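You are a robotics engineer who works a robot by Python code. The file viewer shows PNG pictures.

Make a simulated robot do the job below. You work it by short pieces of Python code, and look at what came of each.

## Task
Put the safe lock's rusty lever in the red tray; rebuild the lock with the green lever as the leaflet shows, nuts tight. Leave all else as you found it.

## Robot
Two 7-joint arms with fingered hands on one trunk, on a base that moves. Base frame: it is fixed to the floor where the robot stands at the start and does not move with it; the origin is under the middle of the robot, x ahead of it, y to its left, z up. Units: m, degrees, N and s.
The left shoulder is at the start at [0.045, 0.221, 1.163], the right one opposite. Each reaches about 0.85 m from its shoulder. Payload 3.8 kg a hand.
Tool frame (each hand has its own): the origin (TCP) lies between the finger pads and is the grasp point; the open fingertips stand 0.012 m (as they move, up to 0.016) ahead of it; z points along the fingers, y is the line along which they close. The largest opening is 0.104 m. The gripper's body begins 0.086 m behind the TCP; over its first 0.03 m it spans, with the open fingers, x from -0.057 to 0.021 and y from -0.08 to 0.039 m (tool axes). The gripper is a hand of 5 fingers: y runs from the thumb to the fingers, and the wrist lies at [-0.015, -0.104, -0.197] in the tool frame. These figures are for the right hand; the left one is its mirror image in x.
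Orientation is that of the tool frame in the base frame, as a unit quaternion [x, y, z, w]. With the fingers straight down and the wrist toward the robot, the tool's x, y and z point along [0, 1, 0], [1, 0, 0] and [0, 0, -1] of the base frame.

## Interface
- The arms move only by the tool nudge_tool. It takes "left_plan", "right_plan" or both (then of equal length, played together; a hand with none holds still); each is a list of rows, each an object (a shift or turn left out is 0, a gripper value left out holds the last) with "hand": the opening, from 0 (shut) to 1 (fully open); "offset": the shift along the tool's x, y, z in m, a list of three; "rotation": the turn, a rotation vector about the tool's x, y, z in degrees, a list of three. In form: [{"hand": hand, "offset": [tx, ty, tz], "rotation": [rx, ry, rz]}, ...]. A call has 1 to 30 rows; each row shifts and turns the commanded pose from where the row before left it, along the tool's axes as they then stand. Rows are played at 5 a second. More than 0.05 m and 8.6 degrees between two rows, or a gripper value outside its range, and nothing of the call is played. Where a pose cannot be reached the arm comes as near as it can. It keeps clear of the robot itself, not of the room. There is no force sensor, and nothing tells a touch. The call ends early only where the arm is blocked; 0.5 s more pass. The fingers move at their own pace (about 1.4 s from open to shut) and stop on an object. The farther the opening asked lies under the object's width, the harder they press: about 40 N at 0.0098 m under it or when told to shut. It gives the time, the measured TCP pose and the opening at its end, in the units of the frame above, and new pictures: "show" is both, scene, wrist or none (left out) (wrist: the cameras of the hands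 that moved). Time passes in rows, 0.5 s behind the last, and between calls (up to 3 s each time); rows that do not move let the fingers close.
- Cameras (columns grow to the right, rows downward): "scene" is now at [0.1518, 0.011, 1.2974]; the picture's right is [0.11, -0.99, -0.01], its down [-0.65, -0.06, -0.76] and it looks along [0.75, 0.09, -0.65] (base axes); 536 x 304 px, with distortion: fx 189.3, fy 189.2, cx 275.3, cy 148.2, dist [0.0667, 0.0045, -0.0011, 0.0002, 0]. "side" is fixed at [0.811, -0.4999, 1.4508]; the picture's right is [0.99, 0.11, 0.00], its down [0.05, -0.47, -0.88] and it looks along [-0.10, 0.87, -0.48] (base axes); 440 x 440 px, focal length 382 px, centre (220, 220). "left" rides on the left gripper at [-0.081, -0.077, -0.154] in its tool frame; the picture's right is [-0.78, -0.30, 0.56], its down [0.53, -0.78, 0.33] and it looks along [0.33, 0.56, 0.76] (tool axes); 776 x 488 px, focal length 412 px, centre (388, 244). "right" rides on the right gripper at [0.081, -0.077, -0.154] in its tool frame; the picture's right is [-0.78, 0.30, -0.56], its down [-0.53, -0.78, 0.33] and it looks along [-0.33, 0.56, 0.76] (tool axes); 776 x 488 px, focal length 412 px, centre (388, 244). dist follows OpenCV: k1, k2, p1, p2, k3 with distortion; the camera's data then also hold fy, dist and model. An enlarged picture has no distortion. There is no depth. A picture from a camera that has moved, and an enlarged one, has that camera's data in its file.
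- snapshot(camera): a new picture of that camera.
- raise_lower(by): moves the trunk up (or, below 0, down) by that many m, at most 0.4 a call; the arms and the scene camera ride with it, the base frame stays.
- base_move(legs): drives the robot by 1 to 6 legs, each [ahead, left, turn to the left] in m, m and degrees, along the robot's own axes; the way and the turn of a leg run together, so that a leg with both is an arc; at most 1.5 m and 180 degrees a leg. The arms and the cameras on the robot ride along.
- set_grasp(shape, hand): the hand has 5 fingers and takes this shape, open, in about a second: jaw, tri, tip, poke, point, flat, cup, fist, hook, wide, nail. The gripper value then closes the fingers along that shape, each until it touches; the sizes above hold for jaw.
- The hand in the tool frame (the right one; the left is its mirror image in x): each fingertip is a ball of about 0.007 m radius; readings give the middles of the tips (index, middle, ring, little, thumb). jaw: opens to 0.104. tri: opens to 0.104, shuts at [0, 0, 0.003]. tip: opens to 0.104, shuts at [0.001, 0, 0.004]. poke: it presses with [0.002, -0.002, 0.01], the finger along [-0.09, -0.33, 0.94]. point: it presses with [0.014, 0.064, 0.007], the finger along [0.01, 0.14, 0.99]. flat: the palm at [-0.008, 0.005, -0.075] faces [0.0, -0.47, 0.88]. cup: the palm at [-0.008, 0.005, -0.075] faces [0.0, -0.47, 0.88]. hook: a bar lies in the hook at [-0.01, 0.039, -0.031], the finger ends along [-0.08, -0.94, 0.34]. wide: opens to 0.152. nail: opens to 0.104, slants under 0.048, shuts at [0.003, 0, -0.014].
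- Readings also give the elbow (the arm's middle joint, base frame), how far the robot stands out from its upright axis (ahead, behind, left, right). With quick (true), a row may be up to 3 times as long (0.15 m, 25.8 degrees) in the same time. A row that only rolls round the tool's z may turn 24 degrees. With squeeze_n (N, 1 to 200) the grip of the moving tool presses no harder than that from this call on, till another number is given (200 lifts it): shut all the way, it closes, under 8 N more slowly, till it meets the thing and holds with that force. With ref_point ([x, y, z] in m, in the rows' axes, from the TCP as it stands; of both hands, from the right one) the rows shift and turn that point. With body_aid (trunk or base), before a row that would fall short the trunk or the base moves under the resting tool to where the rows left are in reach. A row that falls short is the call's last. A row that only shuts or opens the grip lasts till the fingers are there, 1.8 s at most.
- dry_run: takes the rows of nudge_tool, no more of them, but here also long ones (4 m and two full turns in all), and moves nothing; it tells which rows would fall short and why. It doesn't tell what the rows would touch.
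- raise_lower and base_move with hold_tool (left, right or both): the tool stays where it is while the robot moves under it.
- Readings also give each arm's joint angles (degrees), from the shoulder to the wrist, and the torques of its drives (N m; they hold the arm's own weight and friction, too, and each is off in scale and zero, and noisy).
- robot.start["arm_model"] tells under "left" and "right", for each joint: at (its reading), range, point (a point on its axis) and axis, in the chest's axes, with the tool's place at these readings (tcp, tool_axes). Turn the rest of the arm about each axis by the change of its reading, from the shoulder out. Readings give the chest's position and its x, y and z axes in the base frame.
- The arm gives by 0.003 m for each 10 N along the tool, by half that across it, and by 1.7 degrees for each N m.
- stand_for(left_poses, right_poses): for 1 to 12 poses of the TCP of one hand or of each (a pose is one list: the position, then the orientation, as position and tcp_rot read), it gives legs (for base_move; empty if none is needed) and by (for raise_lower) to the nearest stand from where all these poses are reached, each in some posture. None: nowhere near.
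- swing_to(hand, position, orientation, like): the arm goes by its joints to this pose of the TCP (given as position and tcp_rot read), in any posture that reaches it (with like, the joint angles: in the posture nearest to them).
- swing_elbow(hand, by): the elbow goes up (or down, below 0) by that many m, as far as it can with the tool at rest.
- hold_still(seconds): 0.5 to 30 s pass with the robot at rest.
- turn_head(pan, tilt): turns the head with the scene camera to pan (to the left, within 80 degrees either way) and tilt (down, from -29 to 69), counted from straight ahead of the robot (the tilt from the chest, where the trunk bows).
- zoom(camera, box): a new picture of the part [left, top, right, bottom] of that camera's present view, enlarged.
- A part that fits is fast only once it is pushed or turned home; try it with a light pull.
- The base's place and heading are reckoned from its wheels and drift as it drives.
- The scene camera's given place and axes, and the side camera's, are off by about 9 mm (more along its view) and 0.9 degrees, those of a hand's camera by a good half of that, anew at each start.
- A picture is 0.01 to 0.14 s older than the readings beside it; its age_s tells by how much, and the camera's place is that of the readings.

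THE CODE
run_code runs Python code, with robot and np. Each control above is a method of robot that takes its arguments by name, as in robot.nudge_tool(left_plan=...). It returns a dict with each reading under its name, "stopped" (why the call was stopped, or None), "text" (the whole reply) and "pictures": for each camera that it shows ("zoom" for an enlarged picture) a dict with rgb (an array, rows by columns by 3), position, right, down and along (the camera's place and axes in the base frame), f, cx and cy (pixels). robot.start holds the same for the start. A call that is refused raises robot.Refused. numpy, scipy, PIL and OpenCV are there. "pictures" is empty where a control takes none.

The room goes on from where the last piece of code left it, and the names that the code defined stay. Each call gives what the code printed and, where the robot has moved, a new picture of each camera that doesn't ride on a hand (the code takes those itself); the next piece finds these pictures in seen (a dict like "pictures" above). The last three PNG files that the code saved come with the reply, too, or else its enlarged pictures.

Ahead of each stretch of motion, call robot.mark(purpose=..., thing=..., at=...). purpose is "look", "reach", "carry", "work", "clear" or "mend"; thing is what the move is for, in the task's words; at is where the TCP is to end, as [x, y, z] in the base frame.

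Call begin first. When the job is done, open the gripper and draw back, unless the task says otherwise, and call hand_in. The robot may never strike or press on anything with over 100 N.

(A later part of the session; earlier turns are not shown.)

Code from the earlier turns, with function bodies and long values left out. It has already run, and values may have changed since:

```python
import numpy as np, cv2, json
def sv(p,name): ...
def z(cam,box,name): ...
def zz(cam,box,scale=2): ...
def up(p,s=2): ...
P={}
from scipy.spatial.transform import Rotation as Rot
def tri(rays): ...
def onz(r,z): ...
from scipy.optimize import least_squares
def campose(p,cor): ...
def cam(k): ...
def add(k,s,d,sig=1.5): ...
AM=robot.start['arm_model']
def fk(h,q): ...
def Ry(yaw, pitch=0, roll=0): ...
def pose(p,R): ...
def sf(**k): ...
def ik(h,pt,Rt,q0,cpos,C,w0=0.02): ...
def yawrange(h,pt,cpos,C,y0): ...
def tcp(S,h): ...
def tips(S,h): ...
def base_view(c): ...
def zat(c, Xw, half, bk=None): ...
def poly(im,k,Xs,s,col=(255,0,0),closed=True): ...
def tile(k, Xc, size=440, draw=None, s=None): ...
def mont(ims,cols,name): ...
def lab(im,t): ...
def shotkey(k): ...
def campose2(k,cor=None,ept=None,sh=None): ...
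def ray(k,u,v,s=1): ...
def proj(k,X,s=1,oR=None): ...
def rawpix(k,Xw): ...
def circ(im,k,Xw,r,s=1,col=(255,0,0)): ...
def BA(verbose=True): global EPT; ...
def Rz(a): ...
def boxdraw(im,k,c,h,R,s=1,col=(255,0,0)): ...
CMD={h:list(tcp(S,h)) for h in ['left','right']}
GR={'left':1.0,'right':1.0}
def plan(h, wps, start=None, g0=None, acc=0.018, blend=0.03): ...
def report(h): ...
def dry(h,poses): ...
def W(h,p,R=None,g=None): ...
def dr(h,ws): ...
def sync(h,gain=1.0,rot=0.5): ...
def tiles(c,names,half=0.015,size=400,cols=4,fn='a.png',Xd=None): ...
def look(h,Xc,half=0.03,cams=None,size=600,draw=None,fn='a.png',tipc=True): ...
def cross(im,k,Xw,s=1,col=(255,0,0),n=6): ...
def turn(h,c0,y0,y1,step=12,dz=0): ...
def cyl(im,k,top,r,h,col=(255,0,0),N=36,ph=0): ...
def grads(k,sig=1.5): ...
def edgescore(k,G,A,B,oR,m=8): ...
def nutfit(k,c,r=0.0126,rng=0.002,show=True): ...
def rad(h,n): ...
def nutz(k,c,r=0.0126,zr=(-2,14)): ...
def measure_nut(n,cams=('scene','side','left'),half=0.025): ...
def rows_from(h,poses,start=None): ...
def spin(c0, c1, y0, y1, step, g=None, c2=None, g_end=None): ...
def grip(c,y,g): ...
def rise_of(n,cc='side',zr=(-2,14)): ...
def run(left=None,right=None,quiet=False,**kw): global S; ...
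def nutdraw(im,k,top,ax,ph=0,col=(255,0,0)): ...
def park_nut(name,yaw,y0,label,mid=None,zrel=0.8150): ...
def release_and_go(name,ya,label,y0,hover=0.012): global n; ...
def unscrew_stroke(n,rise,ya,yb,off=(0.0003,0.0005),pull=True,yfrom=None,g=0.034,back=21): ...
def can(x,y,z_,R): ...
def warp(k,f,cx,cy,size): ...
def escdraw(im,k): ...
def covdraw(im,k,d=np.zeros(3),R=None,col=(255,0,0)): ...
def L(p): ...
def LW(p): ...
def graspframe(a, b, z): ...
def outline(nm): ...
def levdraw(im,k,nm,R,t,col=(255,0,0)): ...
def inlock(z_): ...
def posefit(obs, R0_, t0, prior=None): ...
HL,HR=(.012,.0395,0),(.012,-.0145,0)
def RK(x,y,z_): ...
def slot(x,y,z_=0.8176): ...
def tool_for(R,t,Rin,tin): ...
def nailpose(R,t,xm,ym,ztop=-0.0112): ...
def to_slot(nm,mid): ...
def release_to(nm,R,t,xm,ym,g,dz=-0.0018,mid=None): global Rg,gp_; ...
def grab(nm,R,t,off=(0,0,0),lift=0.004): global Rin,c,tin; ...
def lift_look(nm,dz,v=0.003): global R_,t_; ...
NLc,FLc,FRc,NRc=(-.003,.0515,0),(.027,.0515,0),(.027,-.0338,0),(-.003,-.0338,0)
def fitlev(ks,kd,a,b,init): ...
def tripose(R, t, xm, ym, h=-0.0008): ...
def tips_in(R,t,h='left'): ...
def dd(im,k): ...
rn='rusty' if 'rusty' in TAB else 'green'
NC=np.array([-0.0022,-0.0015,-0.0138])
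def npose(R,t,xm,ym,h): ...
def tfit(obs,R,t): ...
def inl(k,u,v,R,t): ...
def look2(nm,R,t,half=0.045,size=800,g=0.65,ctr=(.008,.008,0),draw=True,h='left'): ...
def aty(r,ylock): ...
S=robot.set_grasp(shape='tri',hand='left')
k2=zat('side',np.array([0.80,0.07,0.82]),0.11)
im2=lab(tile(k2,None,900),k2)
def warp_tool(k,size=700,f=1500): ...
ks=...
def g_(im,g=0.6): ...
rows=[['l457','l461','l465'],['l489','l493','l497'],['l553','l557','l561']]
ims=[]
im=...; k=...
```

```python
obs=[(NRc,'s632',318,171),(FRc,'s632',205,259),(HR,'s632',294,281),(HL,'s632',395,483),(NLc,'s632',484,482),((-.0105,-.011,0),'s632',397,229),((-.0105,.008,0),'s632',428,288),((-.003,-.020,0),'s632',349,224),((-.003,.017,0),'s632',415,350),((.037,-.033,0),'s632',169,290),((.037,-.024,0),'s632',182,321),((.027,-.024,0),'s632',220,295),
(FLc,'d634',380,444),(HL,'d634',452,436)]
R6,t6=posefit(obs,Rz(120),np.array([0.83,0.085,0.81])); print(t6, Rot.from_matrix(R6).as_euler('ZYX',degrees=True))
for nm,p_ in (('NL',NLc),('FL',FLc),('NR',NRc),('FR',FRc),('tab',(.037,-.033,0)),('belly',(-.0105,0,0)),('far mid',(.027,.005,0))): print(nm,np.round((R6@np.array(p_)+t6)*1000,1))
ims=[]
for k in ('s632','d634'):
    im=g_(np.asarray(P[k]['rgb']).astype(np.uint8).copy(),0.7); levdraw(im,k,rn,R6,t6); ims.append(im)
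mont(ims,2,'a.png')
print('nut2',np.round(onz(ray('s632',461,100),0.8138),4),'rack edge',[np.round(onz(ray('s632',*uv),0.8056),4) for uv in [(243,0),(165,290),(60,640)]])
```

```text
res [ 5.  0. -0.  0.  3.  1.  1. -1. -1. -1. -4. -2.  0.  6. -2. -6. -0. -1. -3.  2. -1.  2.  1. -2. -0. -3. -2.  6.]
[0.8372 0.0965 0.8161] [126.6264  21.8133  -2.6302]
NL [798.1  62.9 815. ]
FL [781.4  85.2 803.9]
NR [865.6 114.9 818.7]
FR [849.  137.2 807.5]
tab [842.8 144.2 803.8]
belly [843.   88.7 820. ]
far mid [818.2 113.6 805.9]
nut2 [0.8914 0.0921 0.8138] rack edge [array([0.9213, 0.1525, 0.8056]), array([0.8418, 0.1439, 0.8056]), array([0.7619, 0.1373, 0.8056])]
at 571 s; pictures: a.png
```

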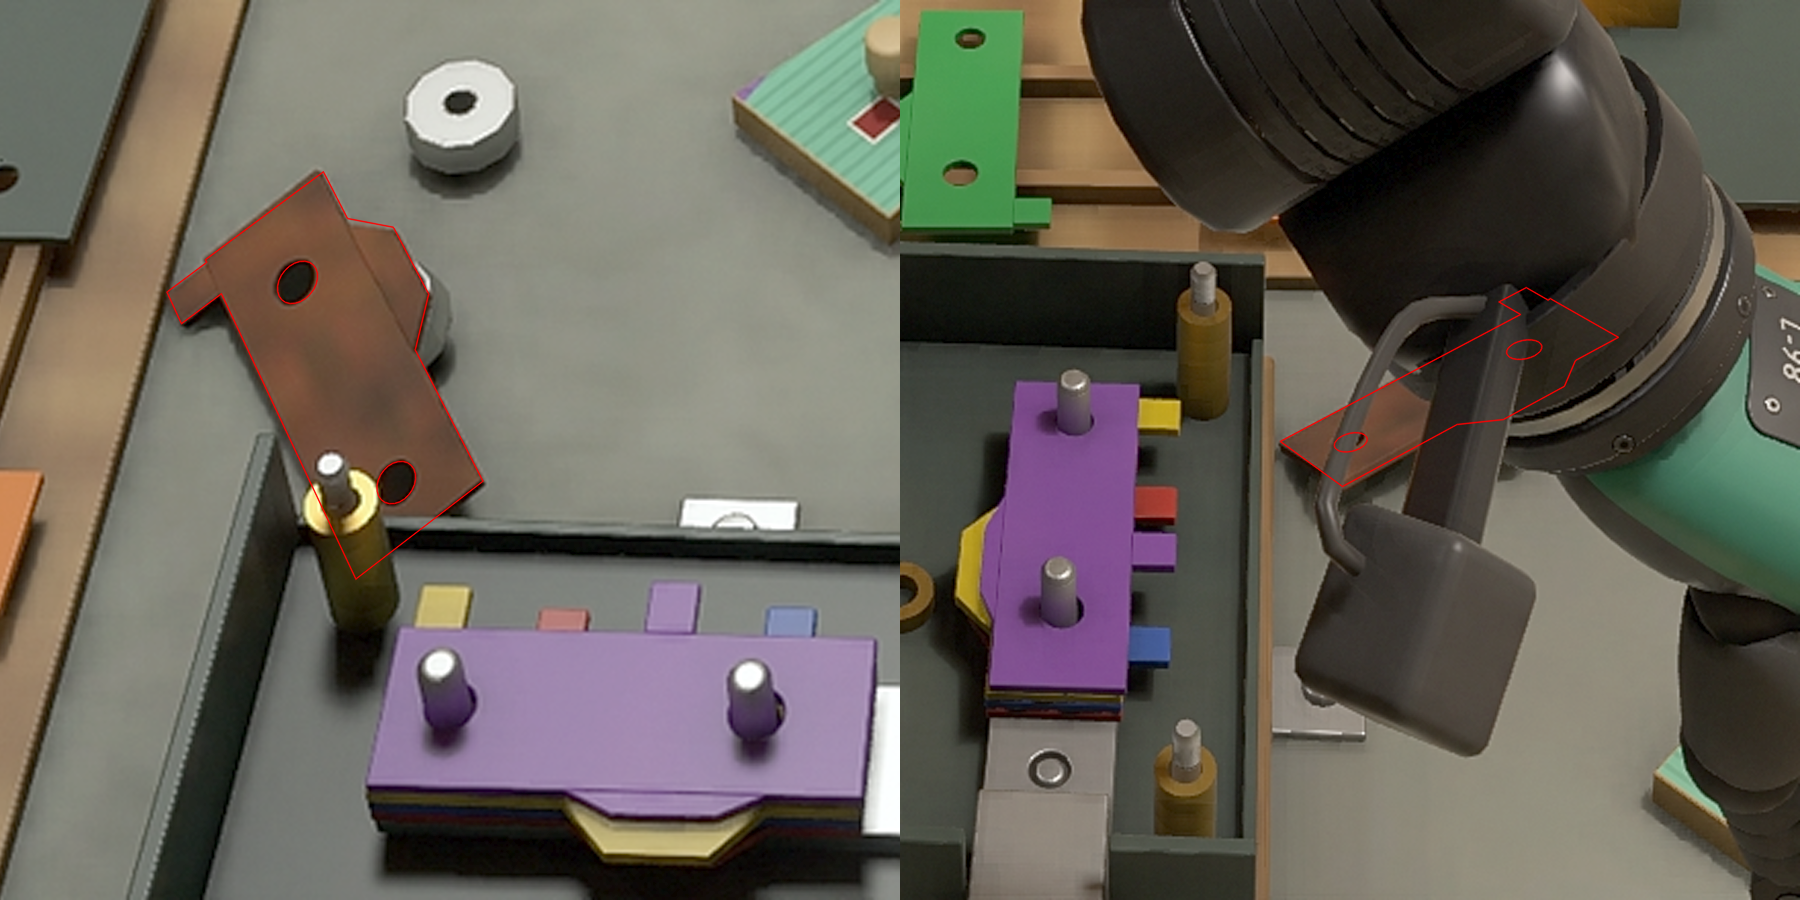

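```python
def cpose(dz):
    z=1.2492+dz; pit=np.radians(2.9+(-dz)*52); x=0.3085+(-dz)*0.26
    return np.array([x,-0.0986,z]),Rot.from_euler('y',pit).as_matrix()
q=np.array(S['left_joint angles'],float); print(AM['left']['range'])
for dz in (-0.16,-0.2):
  cp,C=cpose(dz); qq=q.copy()
  for nm,p_,R in [('now',[0.9,-0.1,0.895],Ry(0,0,0)),('nut',[0.838,0.088,0.795],Ry(36,0,0)),('park',[0.835,0.03,0.795],Ry(30,0,0)),('mid',[0.83,0.07,0.83],Ry(-10,0,0)),('lever',[0.829,0.099,0.795],Ry(-53,0,0)),('via',[0.93,-0.08,0.88],Ry(-20,0,0)),('tray',[1.115,-0.135,0.80],Ry(4,5,0)),('tray-20',[1.115,-0.135,0.80],Ry(-20,10,0))]:
    qq,e=ik('left',p_,R,qq,cp,C); _,_,pts=fk('left',qq); print(dz,nm,np.round(qq),round(e,1),'elbow',np.round(cp+C@pts[3],3))
print('nut1',[np.round(onz(ray('s632',*uv),0.8138),4) for uv in [(379,300),(436,300),(418,263)]])
```

```text
[[-66.0, 170.0], [-23.0, 147.0], [-147.0, 147.0], [2.0, 144.0], [-164.0, 164.0], [-115.0, 115.0], [-172.0, 172.0]]
-0.16 now [107.  25. -95.  97.  59. -77.  77.] 0.0 elbow [0.666 0.217 1.107]
-0.16 nut [  99.   49. -103.  117.   46.  -89.  109.] 0.0 elbow [0.601 0.325 1.067]
-0.16 park [  99.   41. -102.  115.   46.  -89.  109.] 0.0 elbow [0.627 0.293 1.064]
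-0.16 mid [ 104.   63. -103.  124.   53.  -60.   62.] 0.0 elbow [0.546 0.37  1.082]
-0.16 lever [ 93.  69. -96. 110.  92. -43. -16.] 0.0 elbow [0.52  0.384 1.061]
-0.16 via [103.  30. -93.  92.  64. -62.  49.] 0.0 elbow [0.656 0.245 1.087]
-0.16 tray [ 91. -16. -87.  11.  52. -41.  47.] 27.5 elbow [0.657 0.013 1.033]
-0.16 tray-20 [ 89. -12. -73.  11.  63. -32.   7.] 14.8 elbow [0.663 0.032 1.029]
-0.2 now [112.  25. -91.  98.  62. -81.  76.] 0.0 elbow [0.673 0.22  1.08 ]
-0.2 nut [104.  52. -99. 121.  51. -93. 107.] 0.0 elbow [0.604 0.333 1.039]
-0.2 park [104.  43. -99. 119.  51. -94. 108.] 0.0 elbow [0.633 0.3   1.038]
-0.2 mid [107.  66. -97. 127.  58. -65.  59.] 0.0 elbow [0.547 0.376 1.047]
-0.2 lever [ 98.  72. -92. 114.  94. -48. -14.] 0.0 elbow [0.518 0.39  1.028]
-0.2 via [109.  31. -91.  94.  68. -65.  49.] 0.0 elbow [0.663 0.249 1.065]
-0.2 tray [ 97. -17. -87.  11.  56. -47.  44.] 16.8 elbow [0.669 0.01  1.012]
-0.2 tray-20 [ 95. -13. -75.  11.  68. -38.   6.] 3.2 elbow [0.676 0.031 1.009]
nut1 [array([0.8382, 0.0954, 0.8138]), array([0.8394, 0.0836, 0.8138]), array([0.8481, 0.0899, 0.8138])]
at 571 s; pictures: none, as the robot has not moved
```

```python
robot.mark(purpose='mend',thing='rusty lever (trunk down for the reach to the tray)',at=[0.9,-0.1,0.895])
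S=robot.raise_lower(by=-0.23,hold_tool='left'); print(S['text'])
S=robot.set_grasp(shape='nail',hand='left'); GR['left']=1.0
CMD['right']=list(tcp(S,'right')); report('left')
k=zat('side',np.array([0.83,0.085,0.81]),0.09); im=lab(tile(k,None,800),k); levdraw(im,k,rn,R6,t6)
k2=zat('scene',np.array([0.83,0.085,0.81]),0.09); im2=lab(tile(k2,None,800),k2); levdraw(im2,k2,rn,R6,t6)
mont([im,im2],2,'a.png')
```

```text
time: 574.7
left_position: [0.9017, -0.0989, 0.8962]
left_tcp_rot: [0.707, 0.707, 0.001, 0.0]
left_gripper_width: 0.0001
left_shape: tri
left_fingertips: [[-0.0091, 0.0042, 0.0046], [0.009, 0.0018, 0.003], [0.0251, -0.0042, -0.0646], [0.0367, -0.0046, -0.0708], [-0.0008, -0.0037, 0.0031]]
left_joint angles: [121.7, 27.0, -85.6, 103.4, 66.4, -88.3, 76.1]
left_joint torques: [15.03, 0.51, 9.37, -2.66, -0.91, 0.31, 0.18]
left_elbow: [0.7004, 0.229, 1.0496]
right_position: [0.6196, -0.3606, 0.851]
right_tcp_rot: [-0.011, 1.0, -0.002, -0.002]
right_gripper_width: 0.0003
right_shape: tri
right_fingertips: [[0.0086, -0.0004, 0.0032], [-0.0103, -0.0084, -0.0021], [-0.0252, -0.0067, -0.0624], [-0.036, -0.0063, -0.0676], [0.0007, 0.0122, -0.0035]]
right_joint angles: [9.3, 51.2, 40.4, 142.3, 116.2, -110.8, -40.9]
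right_joint torques: [2.81, 9.1, 5.65, 1.28, 0.38, 0.81, 0.03]
right_elbow: [0.4213, -0.5586, 0.8181]
trunk travel left (down, up): [-0.09, 0.366]
robot x, y, heading: [0.3228, -0.1016, -0.3]
stands out: [0.622, 0.365, 0.388, 0.537]
chest position: [0.3935, -0.1001, 1.0026]
chest axes: [[0.9402, -0.0033, -0.3406], [0.0035, 1.0, 0.0001], [0.3406, -0.0013, 0.9402]]
head pan, tilt: [6.3, 33.9]
left t=575.7 cmd=[ 0.9   -0.1    0.895] err_mm=[0.8 0.5 0.3] err_deg=[ 0.08 -0.08 -0.  ] w=0.0957 q=[121.7, 27.0, -85.6, 103.4, 66.4, -88.2, 76.1] tq=[15.28, 1.03, 9.68, -2.27, -0.84, 0.25, 0.18] stopped=None
at 576 s; pictures: scene, side, a.png
```

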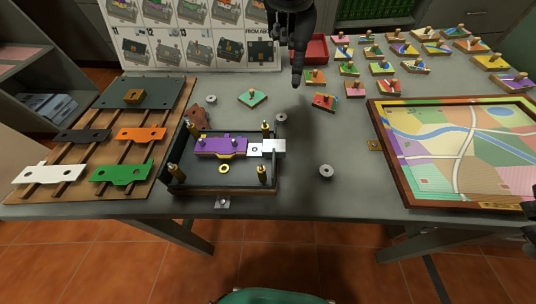

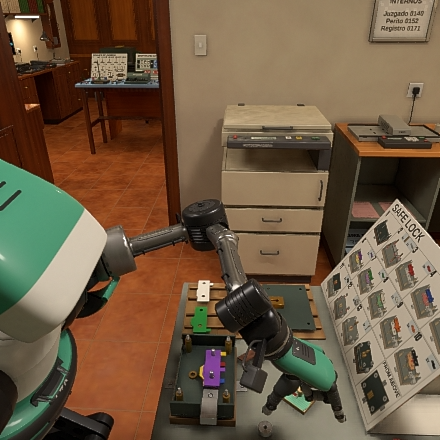

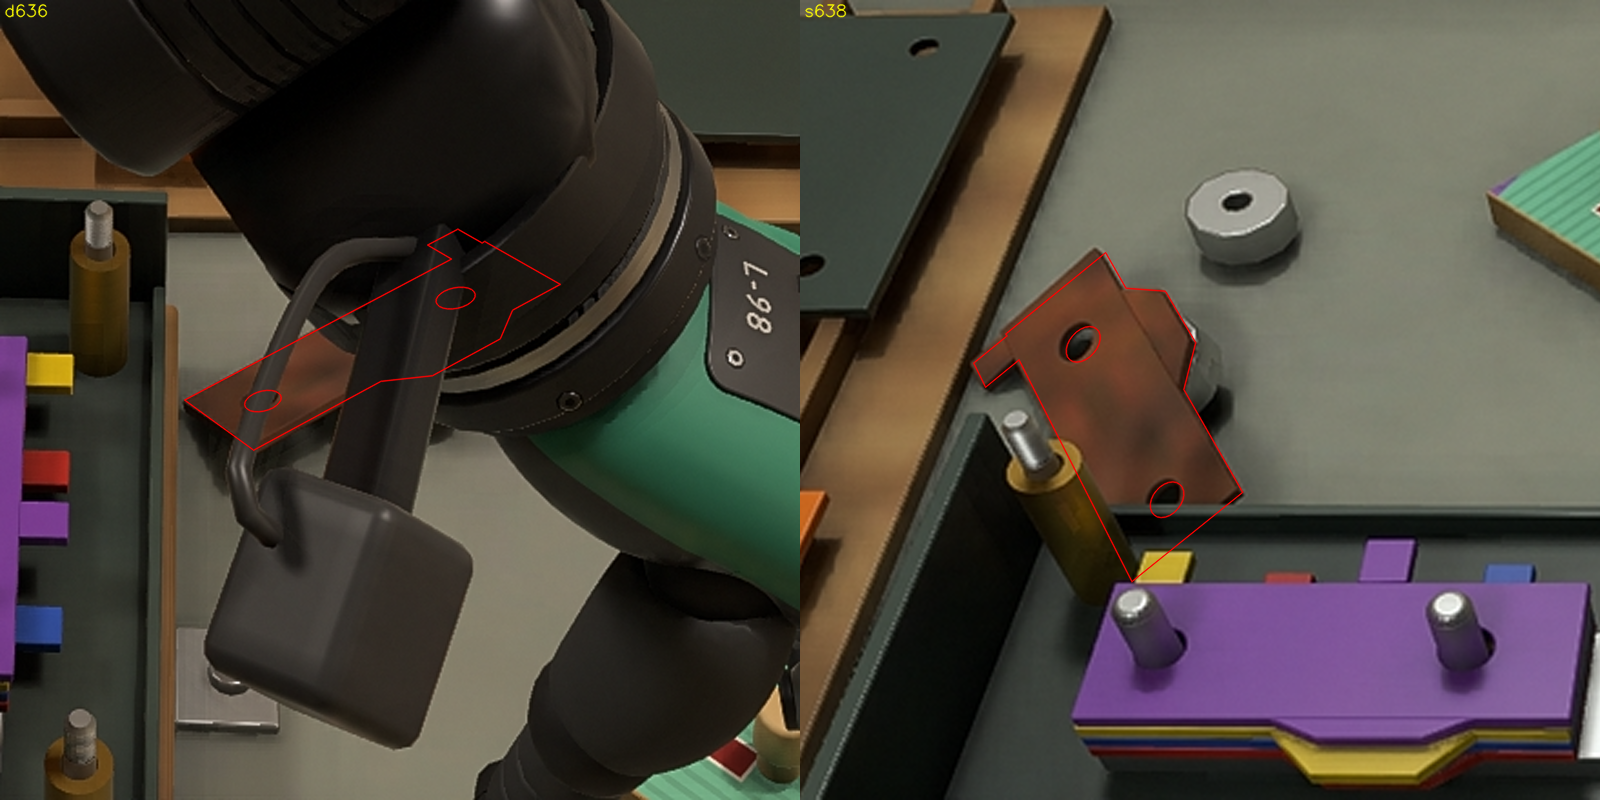

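```python
yl=-53.4
Rg=Ry(yl,10,0)
mid_=np.array([0.829,0.099,0.8138]); gp_=mid_-Rg@NC; print(gp_)
robot.mark(purpose='mend',thing='rusty lever',at=gp_.tolist())
ps=plan('left',[([0.85,0.04,0.875],Ry(-35,5,0),0.05,0.04),(gp_+[0,0,.04],Rg,0.047,0.03),(gp_+[0,0,.014],Rg,None,0.01)],blend=0.02)
dr('left',[(p,R,None) for p,R,g in ps[2::3]]+[(gp_,Rg,None),(np.array([0.93,-0.08,0.88]),Ry(-10,0,0),None),(np.array([1.12,-0.135,0.86]),Ry(4,0,0),None),(np.array([1.12,-0.135,0.80]),Ry(4,0,0),None)])
run(left=ps); tips_in(R6,t6); print(np.round(tips(S,'left')[[0,4]],4))
ims=look('left',np.array([0.829,0.099,0.815]),0.06,cams=['scene','side','left'],size=660,fn=None,draw=lambda im,k:levdraw(im,k,rn,R6,t6))
mont([g_(np.asarray(i),0.7) for i in ims],3,'a.png')
```

```text
[0.8331 0.0972 0.8005]
   left hand would fall short: row 7, 8 (row 7: the arm is stretched; short by 0.015 m and 1.0 degrees; the last pose is in reach with the trunk moved by -0.05 m; with body_aid the robot looks for a place from which the rows are in reach)
left t=579.2 cmd=[0.8331 0.0972 0.8145] err_mm=[1.6 0.1 0.6] err_deg=[ 0.14  0.2  -0.1 ] w=0.0439 q=[102.4, 83.2, -81.8, 123.6, 102.9, -45.7, -18.1] tq=[9.72, 1.94, 9.46, -0.73, 0.18, 0.73, 0.21] stopped=None
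tips in lever frame [[-29.7, 2.2, 7.0], [29.4, 1.9, 19.3]]
[[0.8501 0.0749 0.8336]
 [0.8144 0.1224 0.823 ]]
at 580 s; pictures: scene, side, a.png
```

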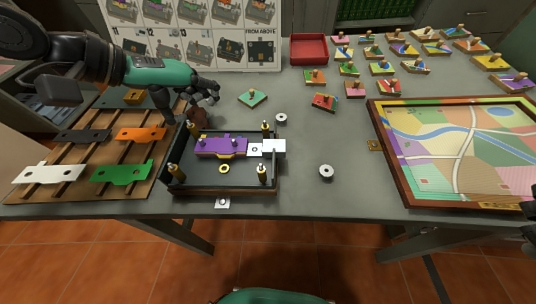

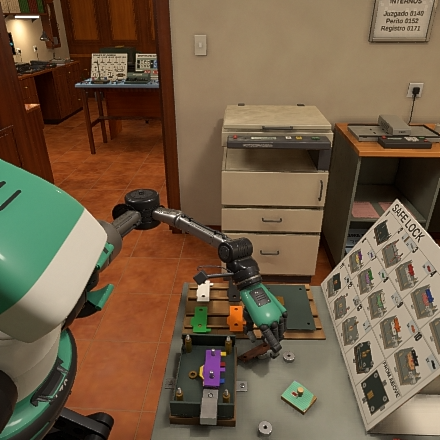

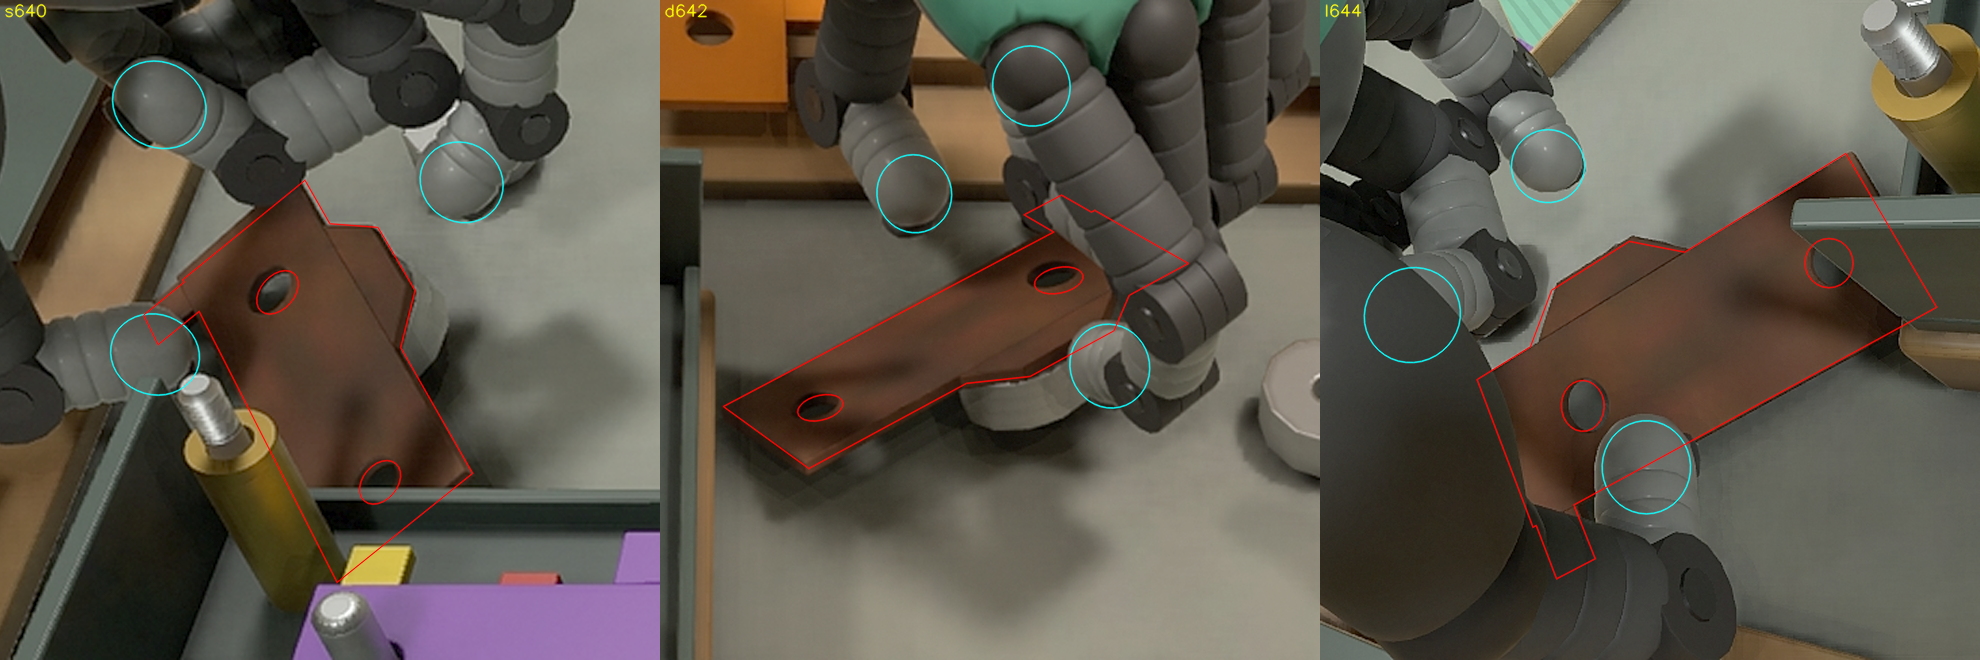

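```python
ex=np.array([-0.596,0.803,0]); ey=np.array([-0.803,-0.596,0])
c=CMD['left'][0]+ey*0.0025+ex*0.0012+[0,0,-0.0148]
run(left=plan('left',[(c,Rg,None,0.005)])+[W('left',c,Rg,None)])
print(np.round(tips(S,'left')[[0,4]],4))
run(left=[W('left',c,Rg,0.0)],squeeze_n=5); tips_in(R6,t6); T=tips(S,'left')[[0,4]]; print(np.round(T,4),np.linalg.norm(T[0]-T[1]))
ims=look('left',np.array([0.829,0.099,0.812]),0.05,cams=['scene','side','left'],size=660,fn=None,draw=lambda im,k:levdraw(im,k,rn,R6,t6),tipc=False)
mont([g_(np.asarray(i),0.7) for i in ims],3,'a.png')
```

```text
left t=582.7 cmd=[0.8304 0.0967 0.7997] err_mm=[ 0.6 -0.1  3. ] err_deg=[0.21 0.01 0.14] w=0.0474 q=[100.8, 83.5, -82.6, 124.2, 101.4, -43.9, -18.2] tq=[7.92, 1.55, 7.39, -0.9, 0.0, 0.31, 0.2] stopped=None
[[0.847  0.0729 0.8224]
 [0.8106 0.1224 0.8117]]
left t=584.1 cmd=[0.8304 0.0967 0.7997] err_mm=[0.2 1.3 1.8] err_deg=[0.28 0.15 0.13] w=0.0315 q=[100.8, 83.4, -82.6, 124.2, 101.2, -43.9, -18.0] tq=[7.72, 2.25, 7.96, -0.59, 0.03, 0.56, 0.07] stopped=None
tips in lever frame [[-13.2, 7.9, -1.3], [30.1, 6.4, 9.0]]
[[0.8385 0.0815 0.8195]
 [0.8131 0.1175 0.813 ]] 0.044524824536431314
at 584 s; pictures: scene, side, a.png
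```

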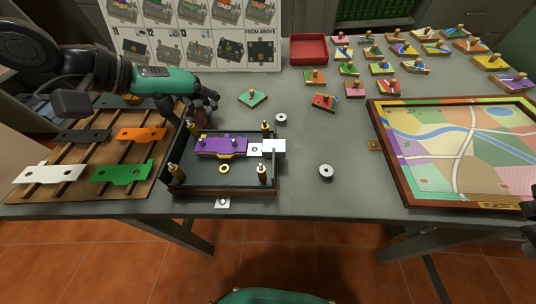

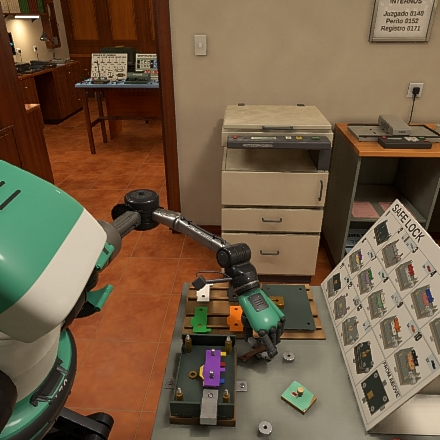

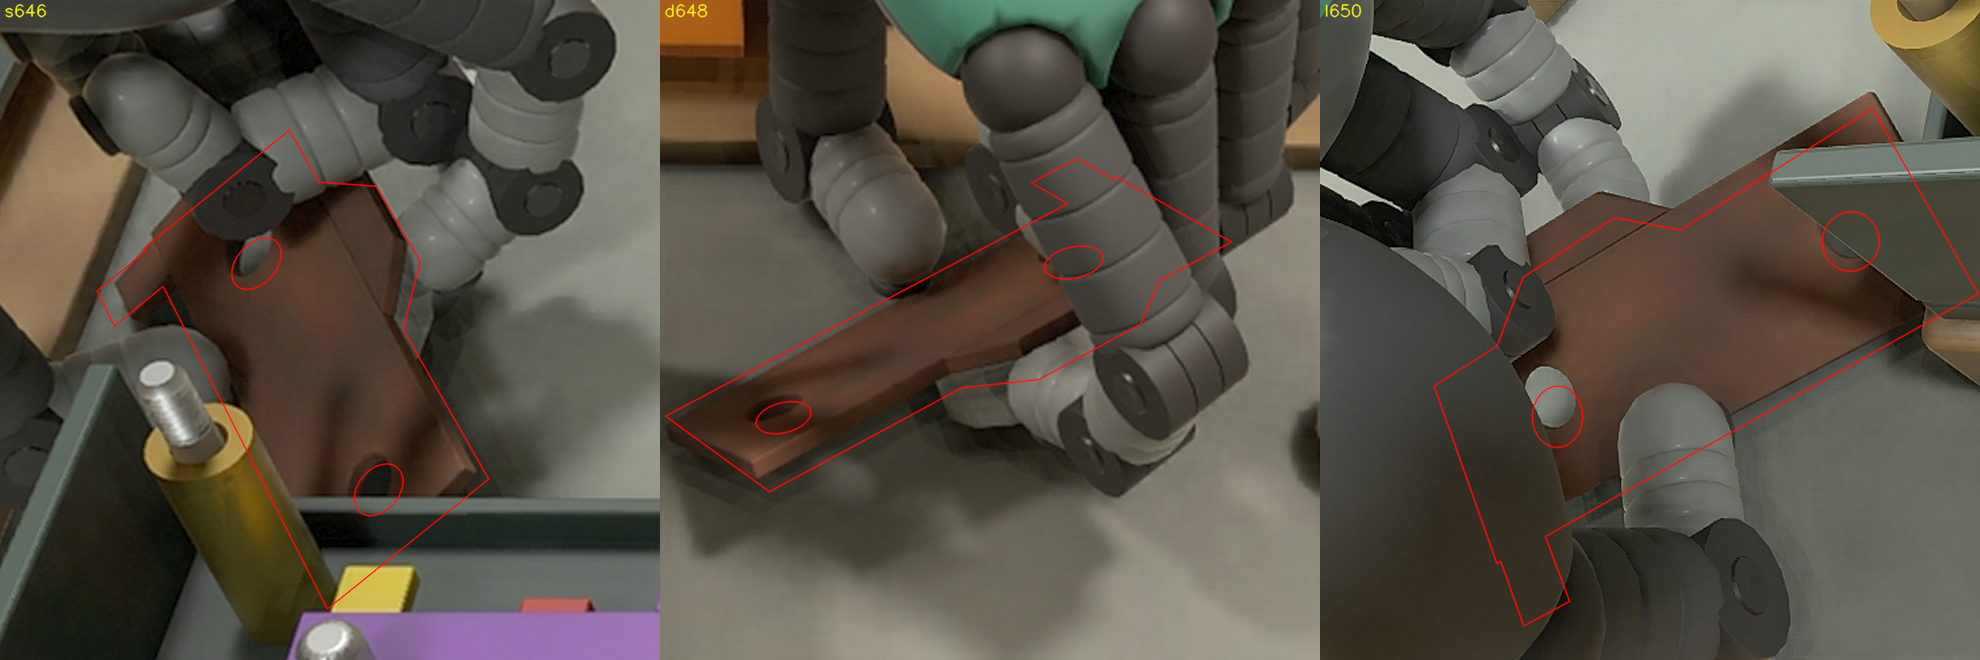

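```python
r=robot.snapshot(camera='left'); print({k:v for k,v in r.items() if k not in ('pictures','text')}); print(r['text'][:600])
ims=look('left',np.array([0.829,0.099,0.812]),0.05,cams=['scene','side','left'],size=660,fn=None,tipc=False)
mont([g_(np.asarray(i),0.6) for i in ims],3,'a.png')
```

```text
{'stopped': None, 'taken': ''}
taken
at 587 s; pictures: a.png
```

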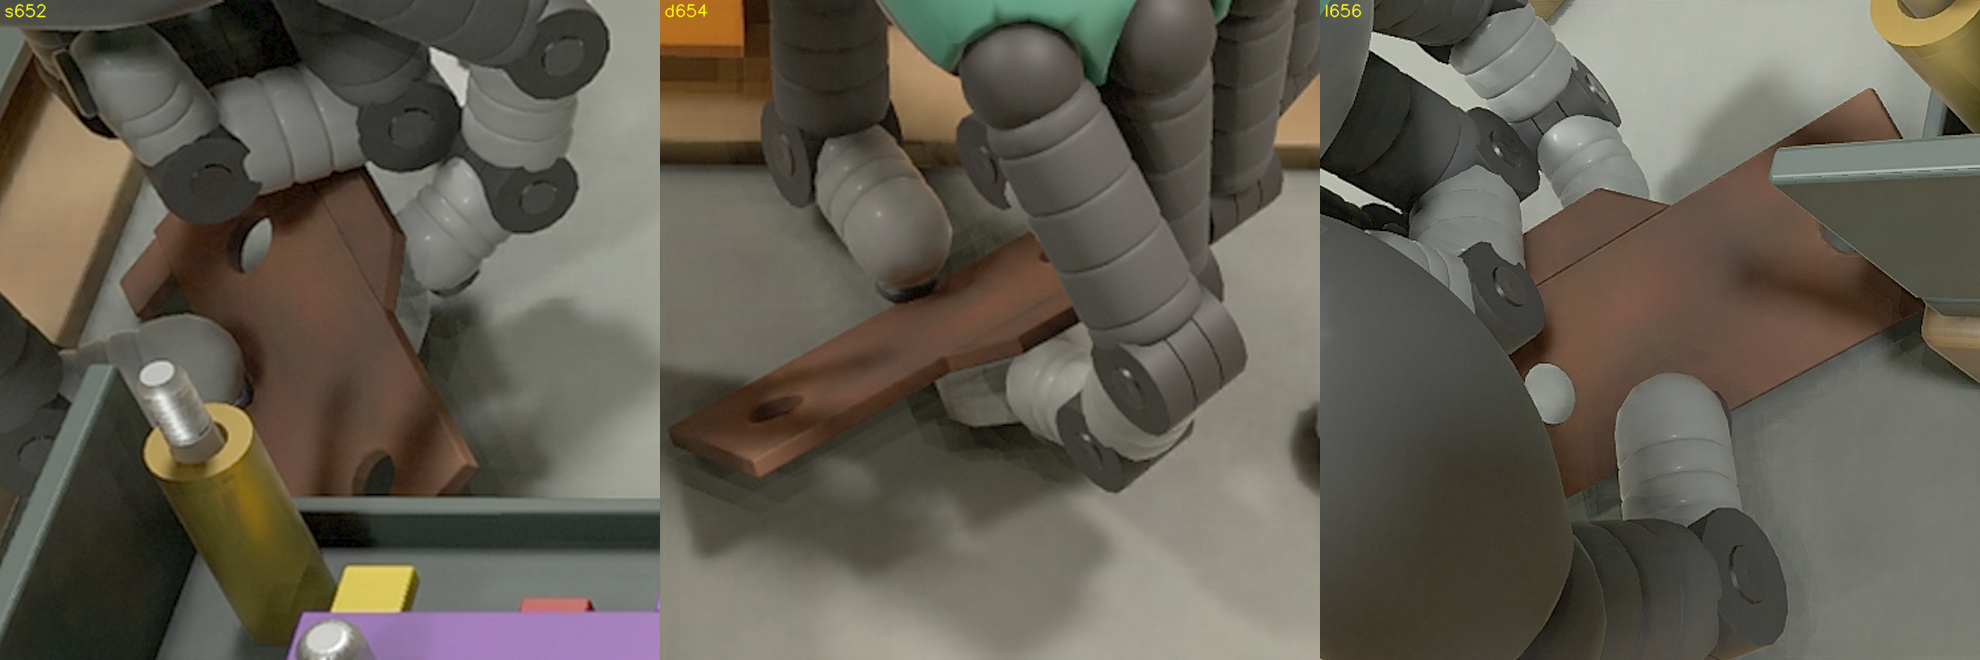

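```python
def tipplace(thumb,yaw,pitch,g):
    # TCP for a thumb-tip centre at `thumb` (nail shape, opening g)
    R=Ry(yaw,pitch,0); return np.array(thumb)-R@np.array([-0.001,-(g/2+0.0078),-0.0145]),R
c0=CMD['left'][0].copy()
p1=c0+[0,0,0.003]-ex*0.003
th=np.array([0.8245,0.1385,0.8165])
p2,Rg=tipplace(th,-52,-6,0.050); print(p1,p2)
run(left=[W('left',p1,None,0.05)]+plan('left',[(p2,Rg,0.05,0.008)]))
T=tips(S,'left')[[0,4]]; print(np.round(T,4)); tips_in(R6,t6)
ims=look('left',np.array([0.838,0.105,0.812]),0.06,cams=['scene','side','left'],size=660,fn=None,draw=lambda im,k:levdraw(im,k,rn,R6,t6))
mont([g_(np.asarray(i),0.65) for i in ims],3,'a.png')
```

```text
[0.8321 0.0943 0.8027] [0.8444 0.1146 0.7987]
left t=592.0 cmd=[0.8444 0.1146 0.7987] err_mm=[-0.5 -0.3 -0.2] err_deg=[0.03 0.11 0.36] w=0.05 q=[105.0, 72.9, -81.6, 116.0, 95.2, -63.4, -9.4] tq=[11.45, 0.82, 9.78, -0.96, 0.02, 0.63, 0.17] stopped=None
[[0.8638 0.0879 0.8083]
 [0.8244 0.1384 0.8141]]
tips in lever frame [[-18.2, -15.5, -16.5], [39.1, -15.4, 12.8]]
at 592 s; pictures: scene, side, a.png
```

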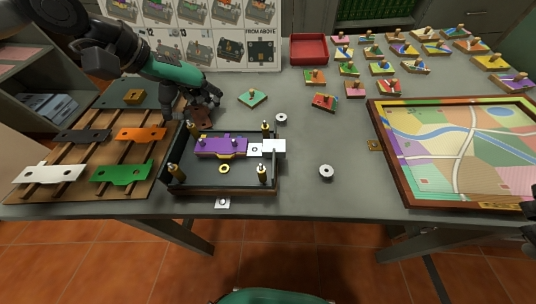

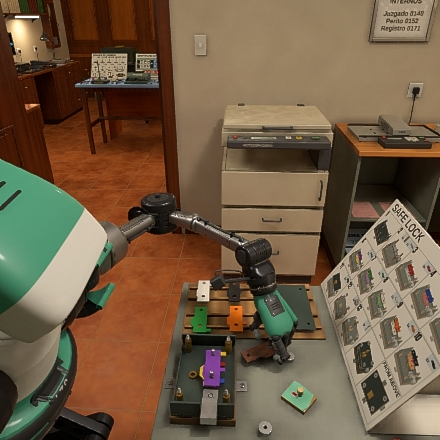

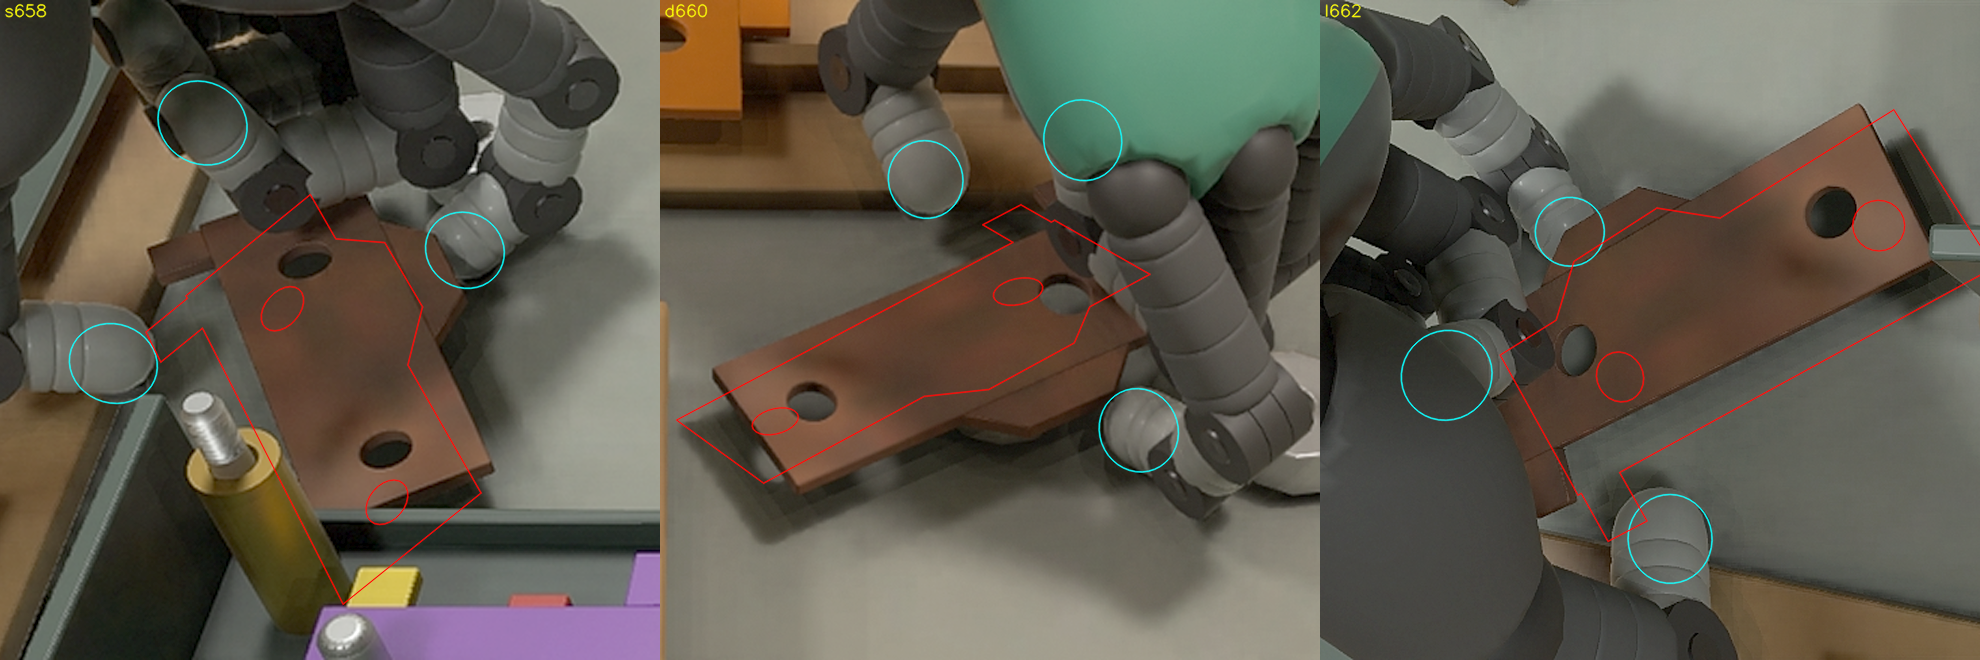

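```python
obs=[(FRc,'s658',201,226),(NRc,'s658',366,197),(HR,'s658',305,261),(HL,'s658',386,450),(NLc,'s658',493,463),((.037,-.033,0),'s658',148,246),((.037,-.024,0),'s658',157,272),((-.0105,.008,0),'s658',461,292),((-.003,.017,0),'s658',440,349),
(FLc,'d660',53,367),(NLc,'d660',143,484),(HL,'d660',151,401),(HR,'d660',404,293),((-.0105,.008,0),'d660',370,427),((-.003,.017,0),'d660',302,416),((-.0105,-.011,0),'d660',459,385),
(NLc,'l662',538,103),(FLc,'l662',612,262),(HL,'l662',511,211),(HR,'l662',257,349),((-.0105,.008,0),'l662',319,187),((-.003,.017,0),'l662',371,197),((.037,-.024,0),'l662',248,500),((.027,-.024,0),'l662',242,447)]
R7,t7=posefit(obs,Rz(124),np.array([0.845,0.095,0.817])); print(t7, Rot.from_matrix(R7).as_euler('ZYX',degrees=True)); tips_in(R7,t7)
ims=look('left',R7@np.array([.005,.003,0])+t7,0.04,cams=['scene','side'],size=900,fn=None,draw=lambda im,k:levdraw(im,k,rn,R7,t7),tipc=False)
mont([g_(np.asarray(i),0.55) for i in ims],2,'a.png')
```

```text
res [  0.   3.  -4. -16.   3.   3.   1.  -1.   1.   1.  -1.   2.   0.   5.   3.   6.  -3.  -8.  -2.  -5.  -6.   2.   0.  -2.   1.   3.  -0.   2.   2.
   0.   0.   7.   0.  -1.   2.  -5.  -2.   1.  -0.   1.   1.   5.  -0.   5.   1.   1.  -6.  -0.]
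[0.8451 0.0932 0.8151] [123.6937  -2.3961   1.0144]
tips in lever frame [[-15.0, -12.8, -6.0], [49.0, -8.0, -2.9]]
at 595 s; pictures: a.png
```

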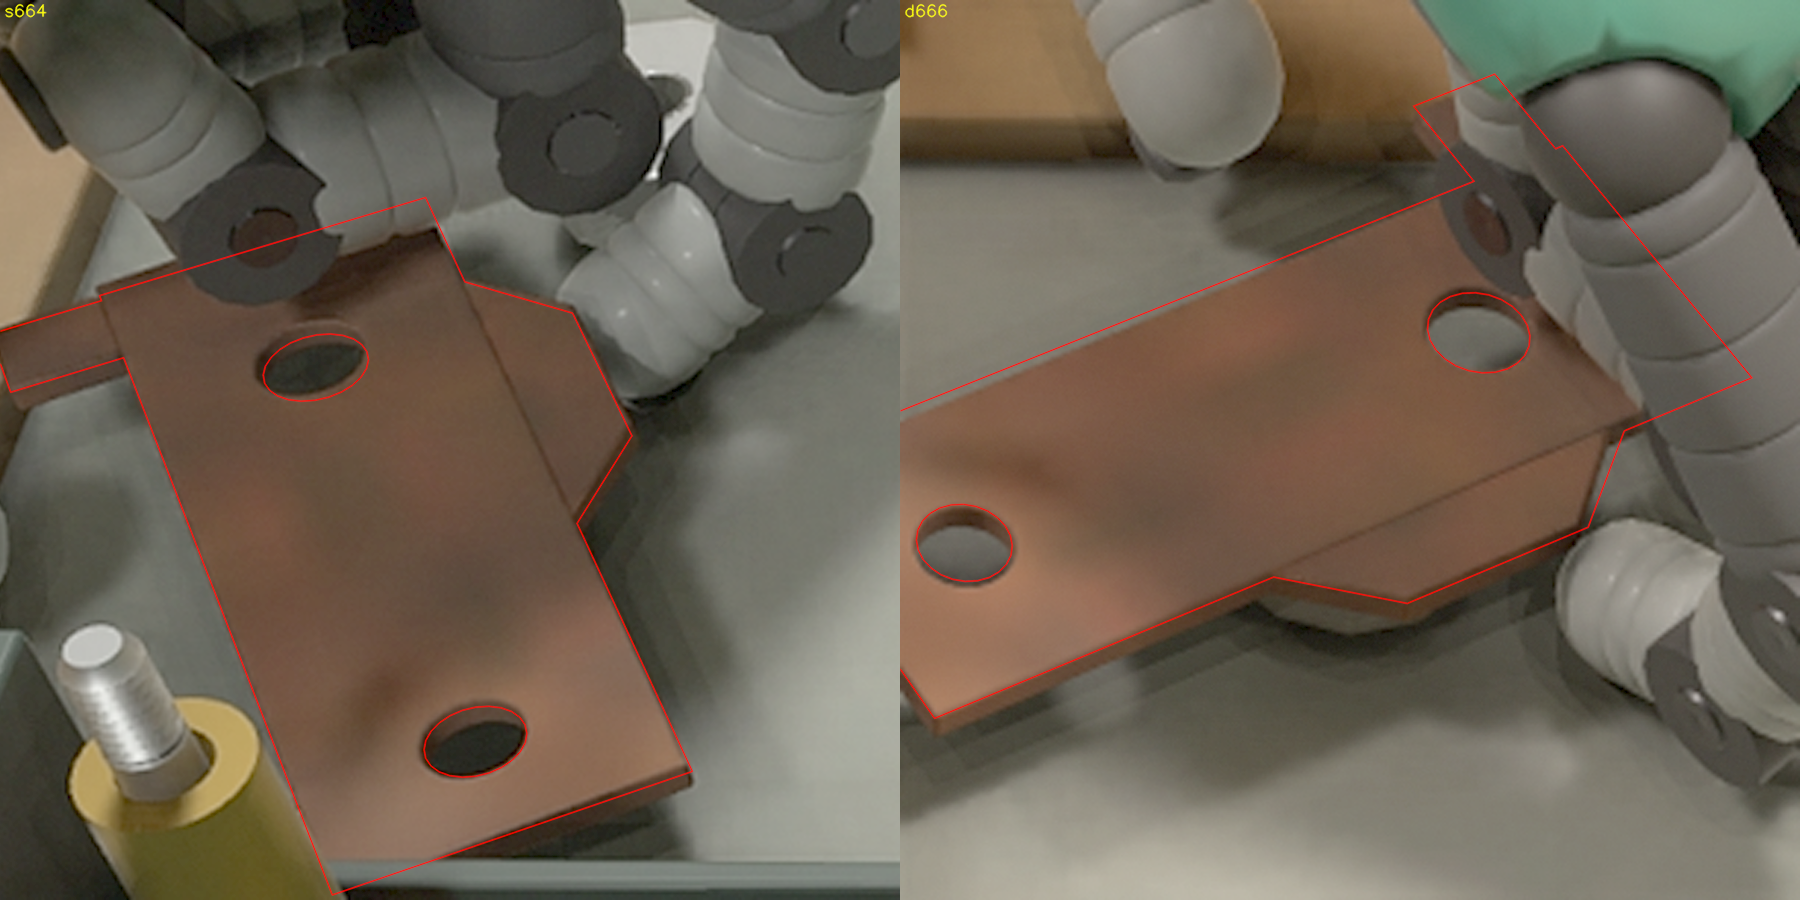

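```python
pts=[onz(ray('d666',*uv),0.8045) for uv in [(362,598),(400,622),(450,633),(500,622),(535,607)]]
s=least_squares(lambda c:[np.linalg.norm(p[:2]-c)-0.0122 for p in pts],[0.838,0.09]); print(s.x,np.round(s.fun*1000,1))
print('nut in lever frame',np.round(R7.T@(np.array([*s.x,0.815])-t7)*1000,1))
# middle-finger joint disc
for nm,a,b in (('mid DIP',(260,238),(588,225)),):
    x,e=tri([ray('s664',*a),ray('d666',*b)]); print(nm,np.round(R7.T@(x-t7)*1000,1),np.round(np.array(e)*1000,1))
x,e=tri([ray('s664',627,335),ray('d666',722,583)]); print('index',np.round(R7.T@(x-t7)*1000,1),np.round(np.array(e)*1000,1))
for nm,a,b in (('HR',(311,364),(578,332)),('HL',(475,739),(65,544)),('belly',(632,432),(508,602)),('NL',(687,763),(36,717)),('belly R',(573,313),(688,527))):
    x,e=tri([ray('s664',*a),ray('d666',*b)]); print(nm,np.round(x*1000,1),np.round(np.array(e)*1000,1))
```

```text
[0.839 0.098] [-0.4  0.2  0.4 -0.2 -0.2]
nut in lever frame [ 7.3  2.3 -0.4]
mid DIP [ 12.  -13.9  14.5] [0.4 0.4]
index [-14.3 -12.5  -4.7] [0.5 0.5]
HR [850.5 111.4 815.4] [0.2 0.2]
HL [805.7  81.2 816.3] [0.1 0.1]
belly [844.3  79.9 815.1] [0. 0.]
NL [804.1  62.2 816.3] [0.3 0.3]
belly R [860.   90.5 814.4] [0. 0.]
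at 595 s; pictures: none, as the robot has not moved
```

```python
R7=Rot.from_euler('ZYX',[123.7,-1.0,0.5],degrees=True).as_matrix(); t7[2]=0.8158
ex=R7[:,0].copy(); ey=R7[:,1].copy()
Rg=Ry(123.7-180,0.5,0)
gp_=R7@np.array([0.00825,0.0055,0.0032])+t7-Rg@NC; print(gp_)
robot.mark(purpose='mend',thing='rusty lever',at=gp_.tolist())
c0=CMD['left'][0].copy()
ps=plan('left',[(c0-ex*0.0075+[0,0,.001],None,None,0.005),(gp_-ey*0.008+[0,0,-0.0005],Rg,0.048,0.008),(gp_,Rg,0.047,0.005)],blend=0.003)
run(left=ps); tips_in(R7,t7); print(S['left_fingertips'])
ims=look('left',R7@np.array([.008,.005,0])+t7,0.045,cams=['scene','side','left'],size=660,fn=None,draw=lambda im,k:levdraw(im,k,rn,R7,t7))
mont([g_(np.asarray(i),0.65) for i in ims],3,'a.png')
```

```text
[0.8387 0.0968 0.8054]
left t=596.7 cmd=[0.8387 0.0968 0.8054] err_mm=[-0.1  0.4  1.3] err_deg=[-0.07 -0.11  0.24] w=0.0472 q=[105.1, 75.7, -82.7, 118.7, 99.7, -56.4, -15.6] tq=[10.69, 1.41, 9.84, -0.81, 0.13, 0.67, 0.2] stopped=None
tips in lever frame [[-23.5, 4.4, 4.3], [37.8, 4.7, 4.0]]
[[-0.0013, 0.0306, -0.0127], [0.0092, -0.004, -0.0473], [0.0251, -0.007, -0.0549], [0.0363, -0.0075, -0.0615], [-0.0014, -0.0306, -0.0141]]
at 597 s; pictures: scene, side, a.png
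```

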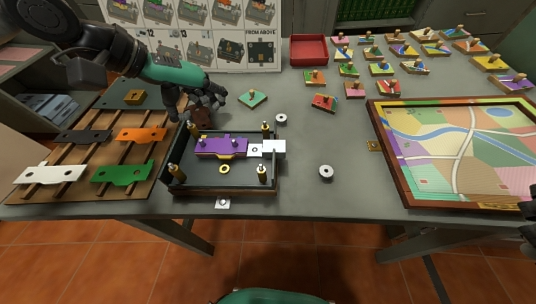

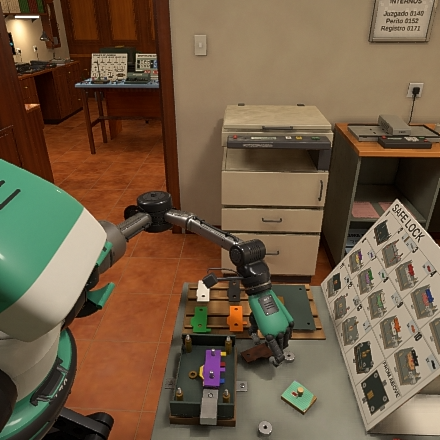

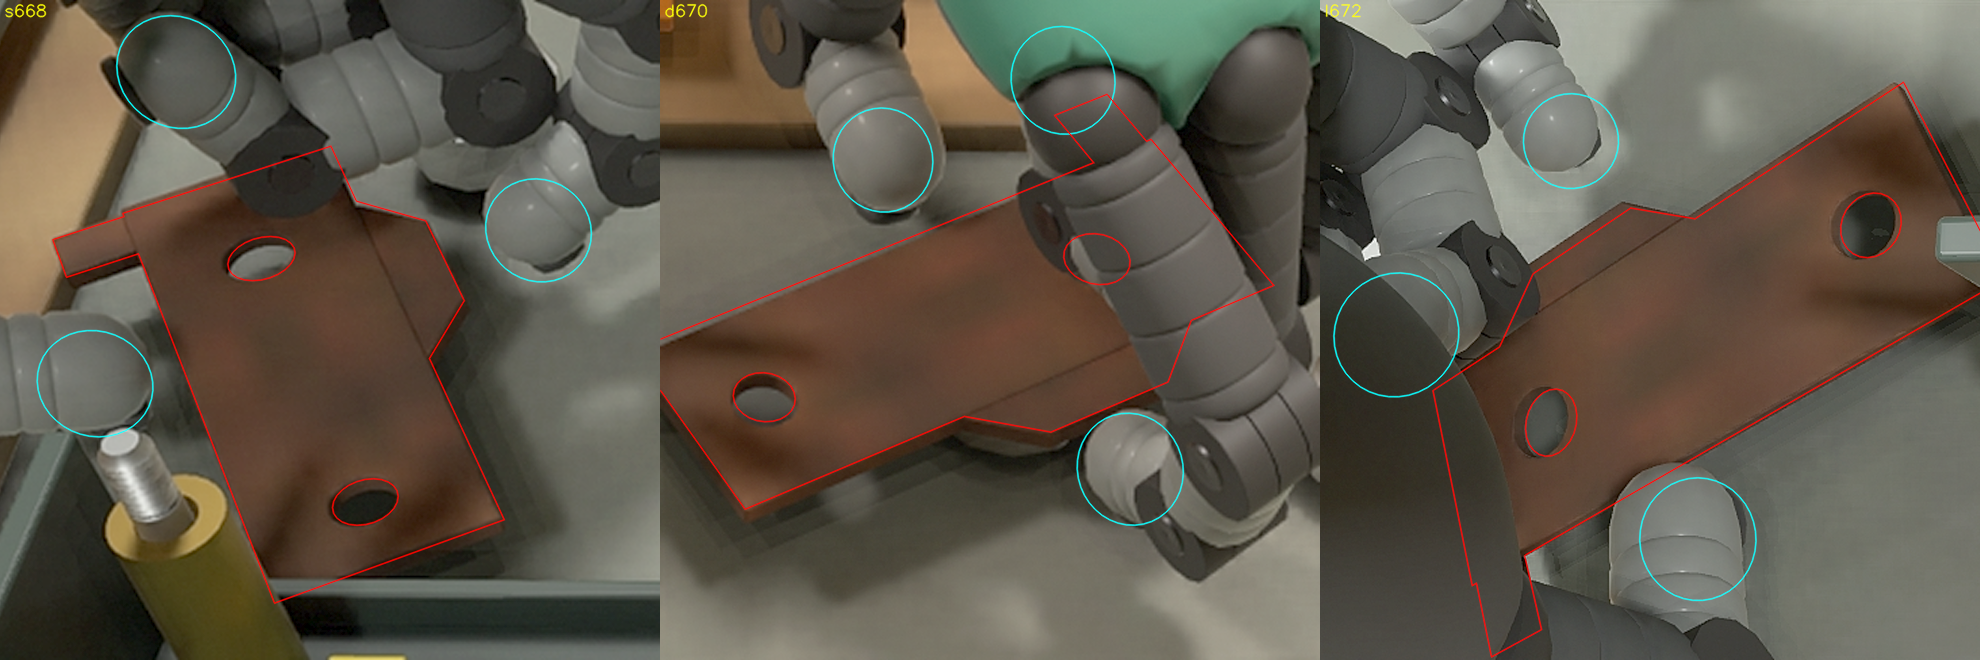

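```python
ims=look('left',R7@np.array([.008,.005,0])+t7,0.042,cams=['scene','side'],size=950,fn=None,tipc=False)
mont([g_(np.asarray(i),0.6) for i in ims],2,'a.png')
```

```text
at 599 s; pictures: a.png
```

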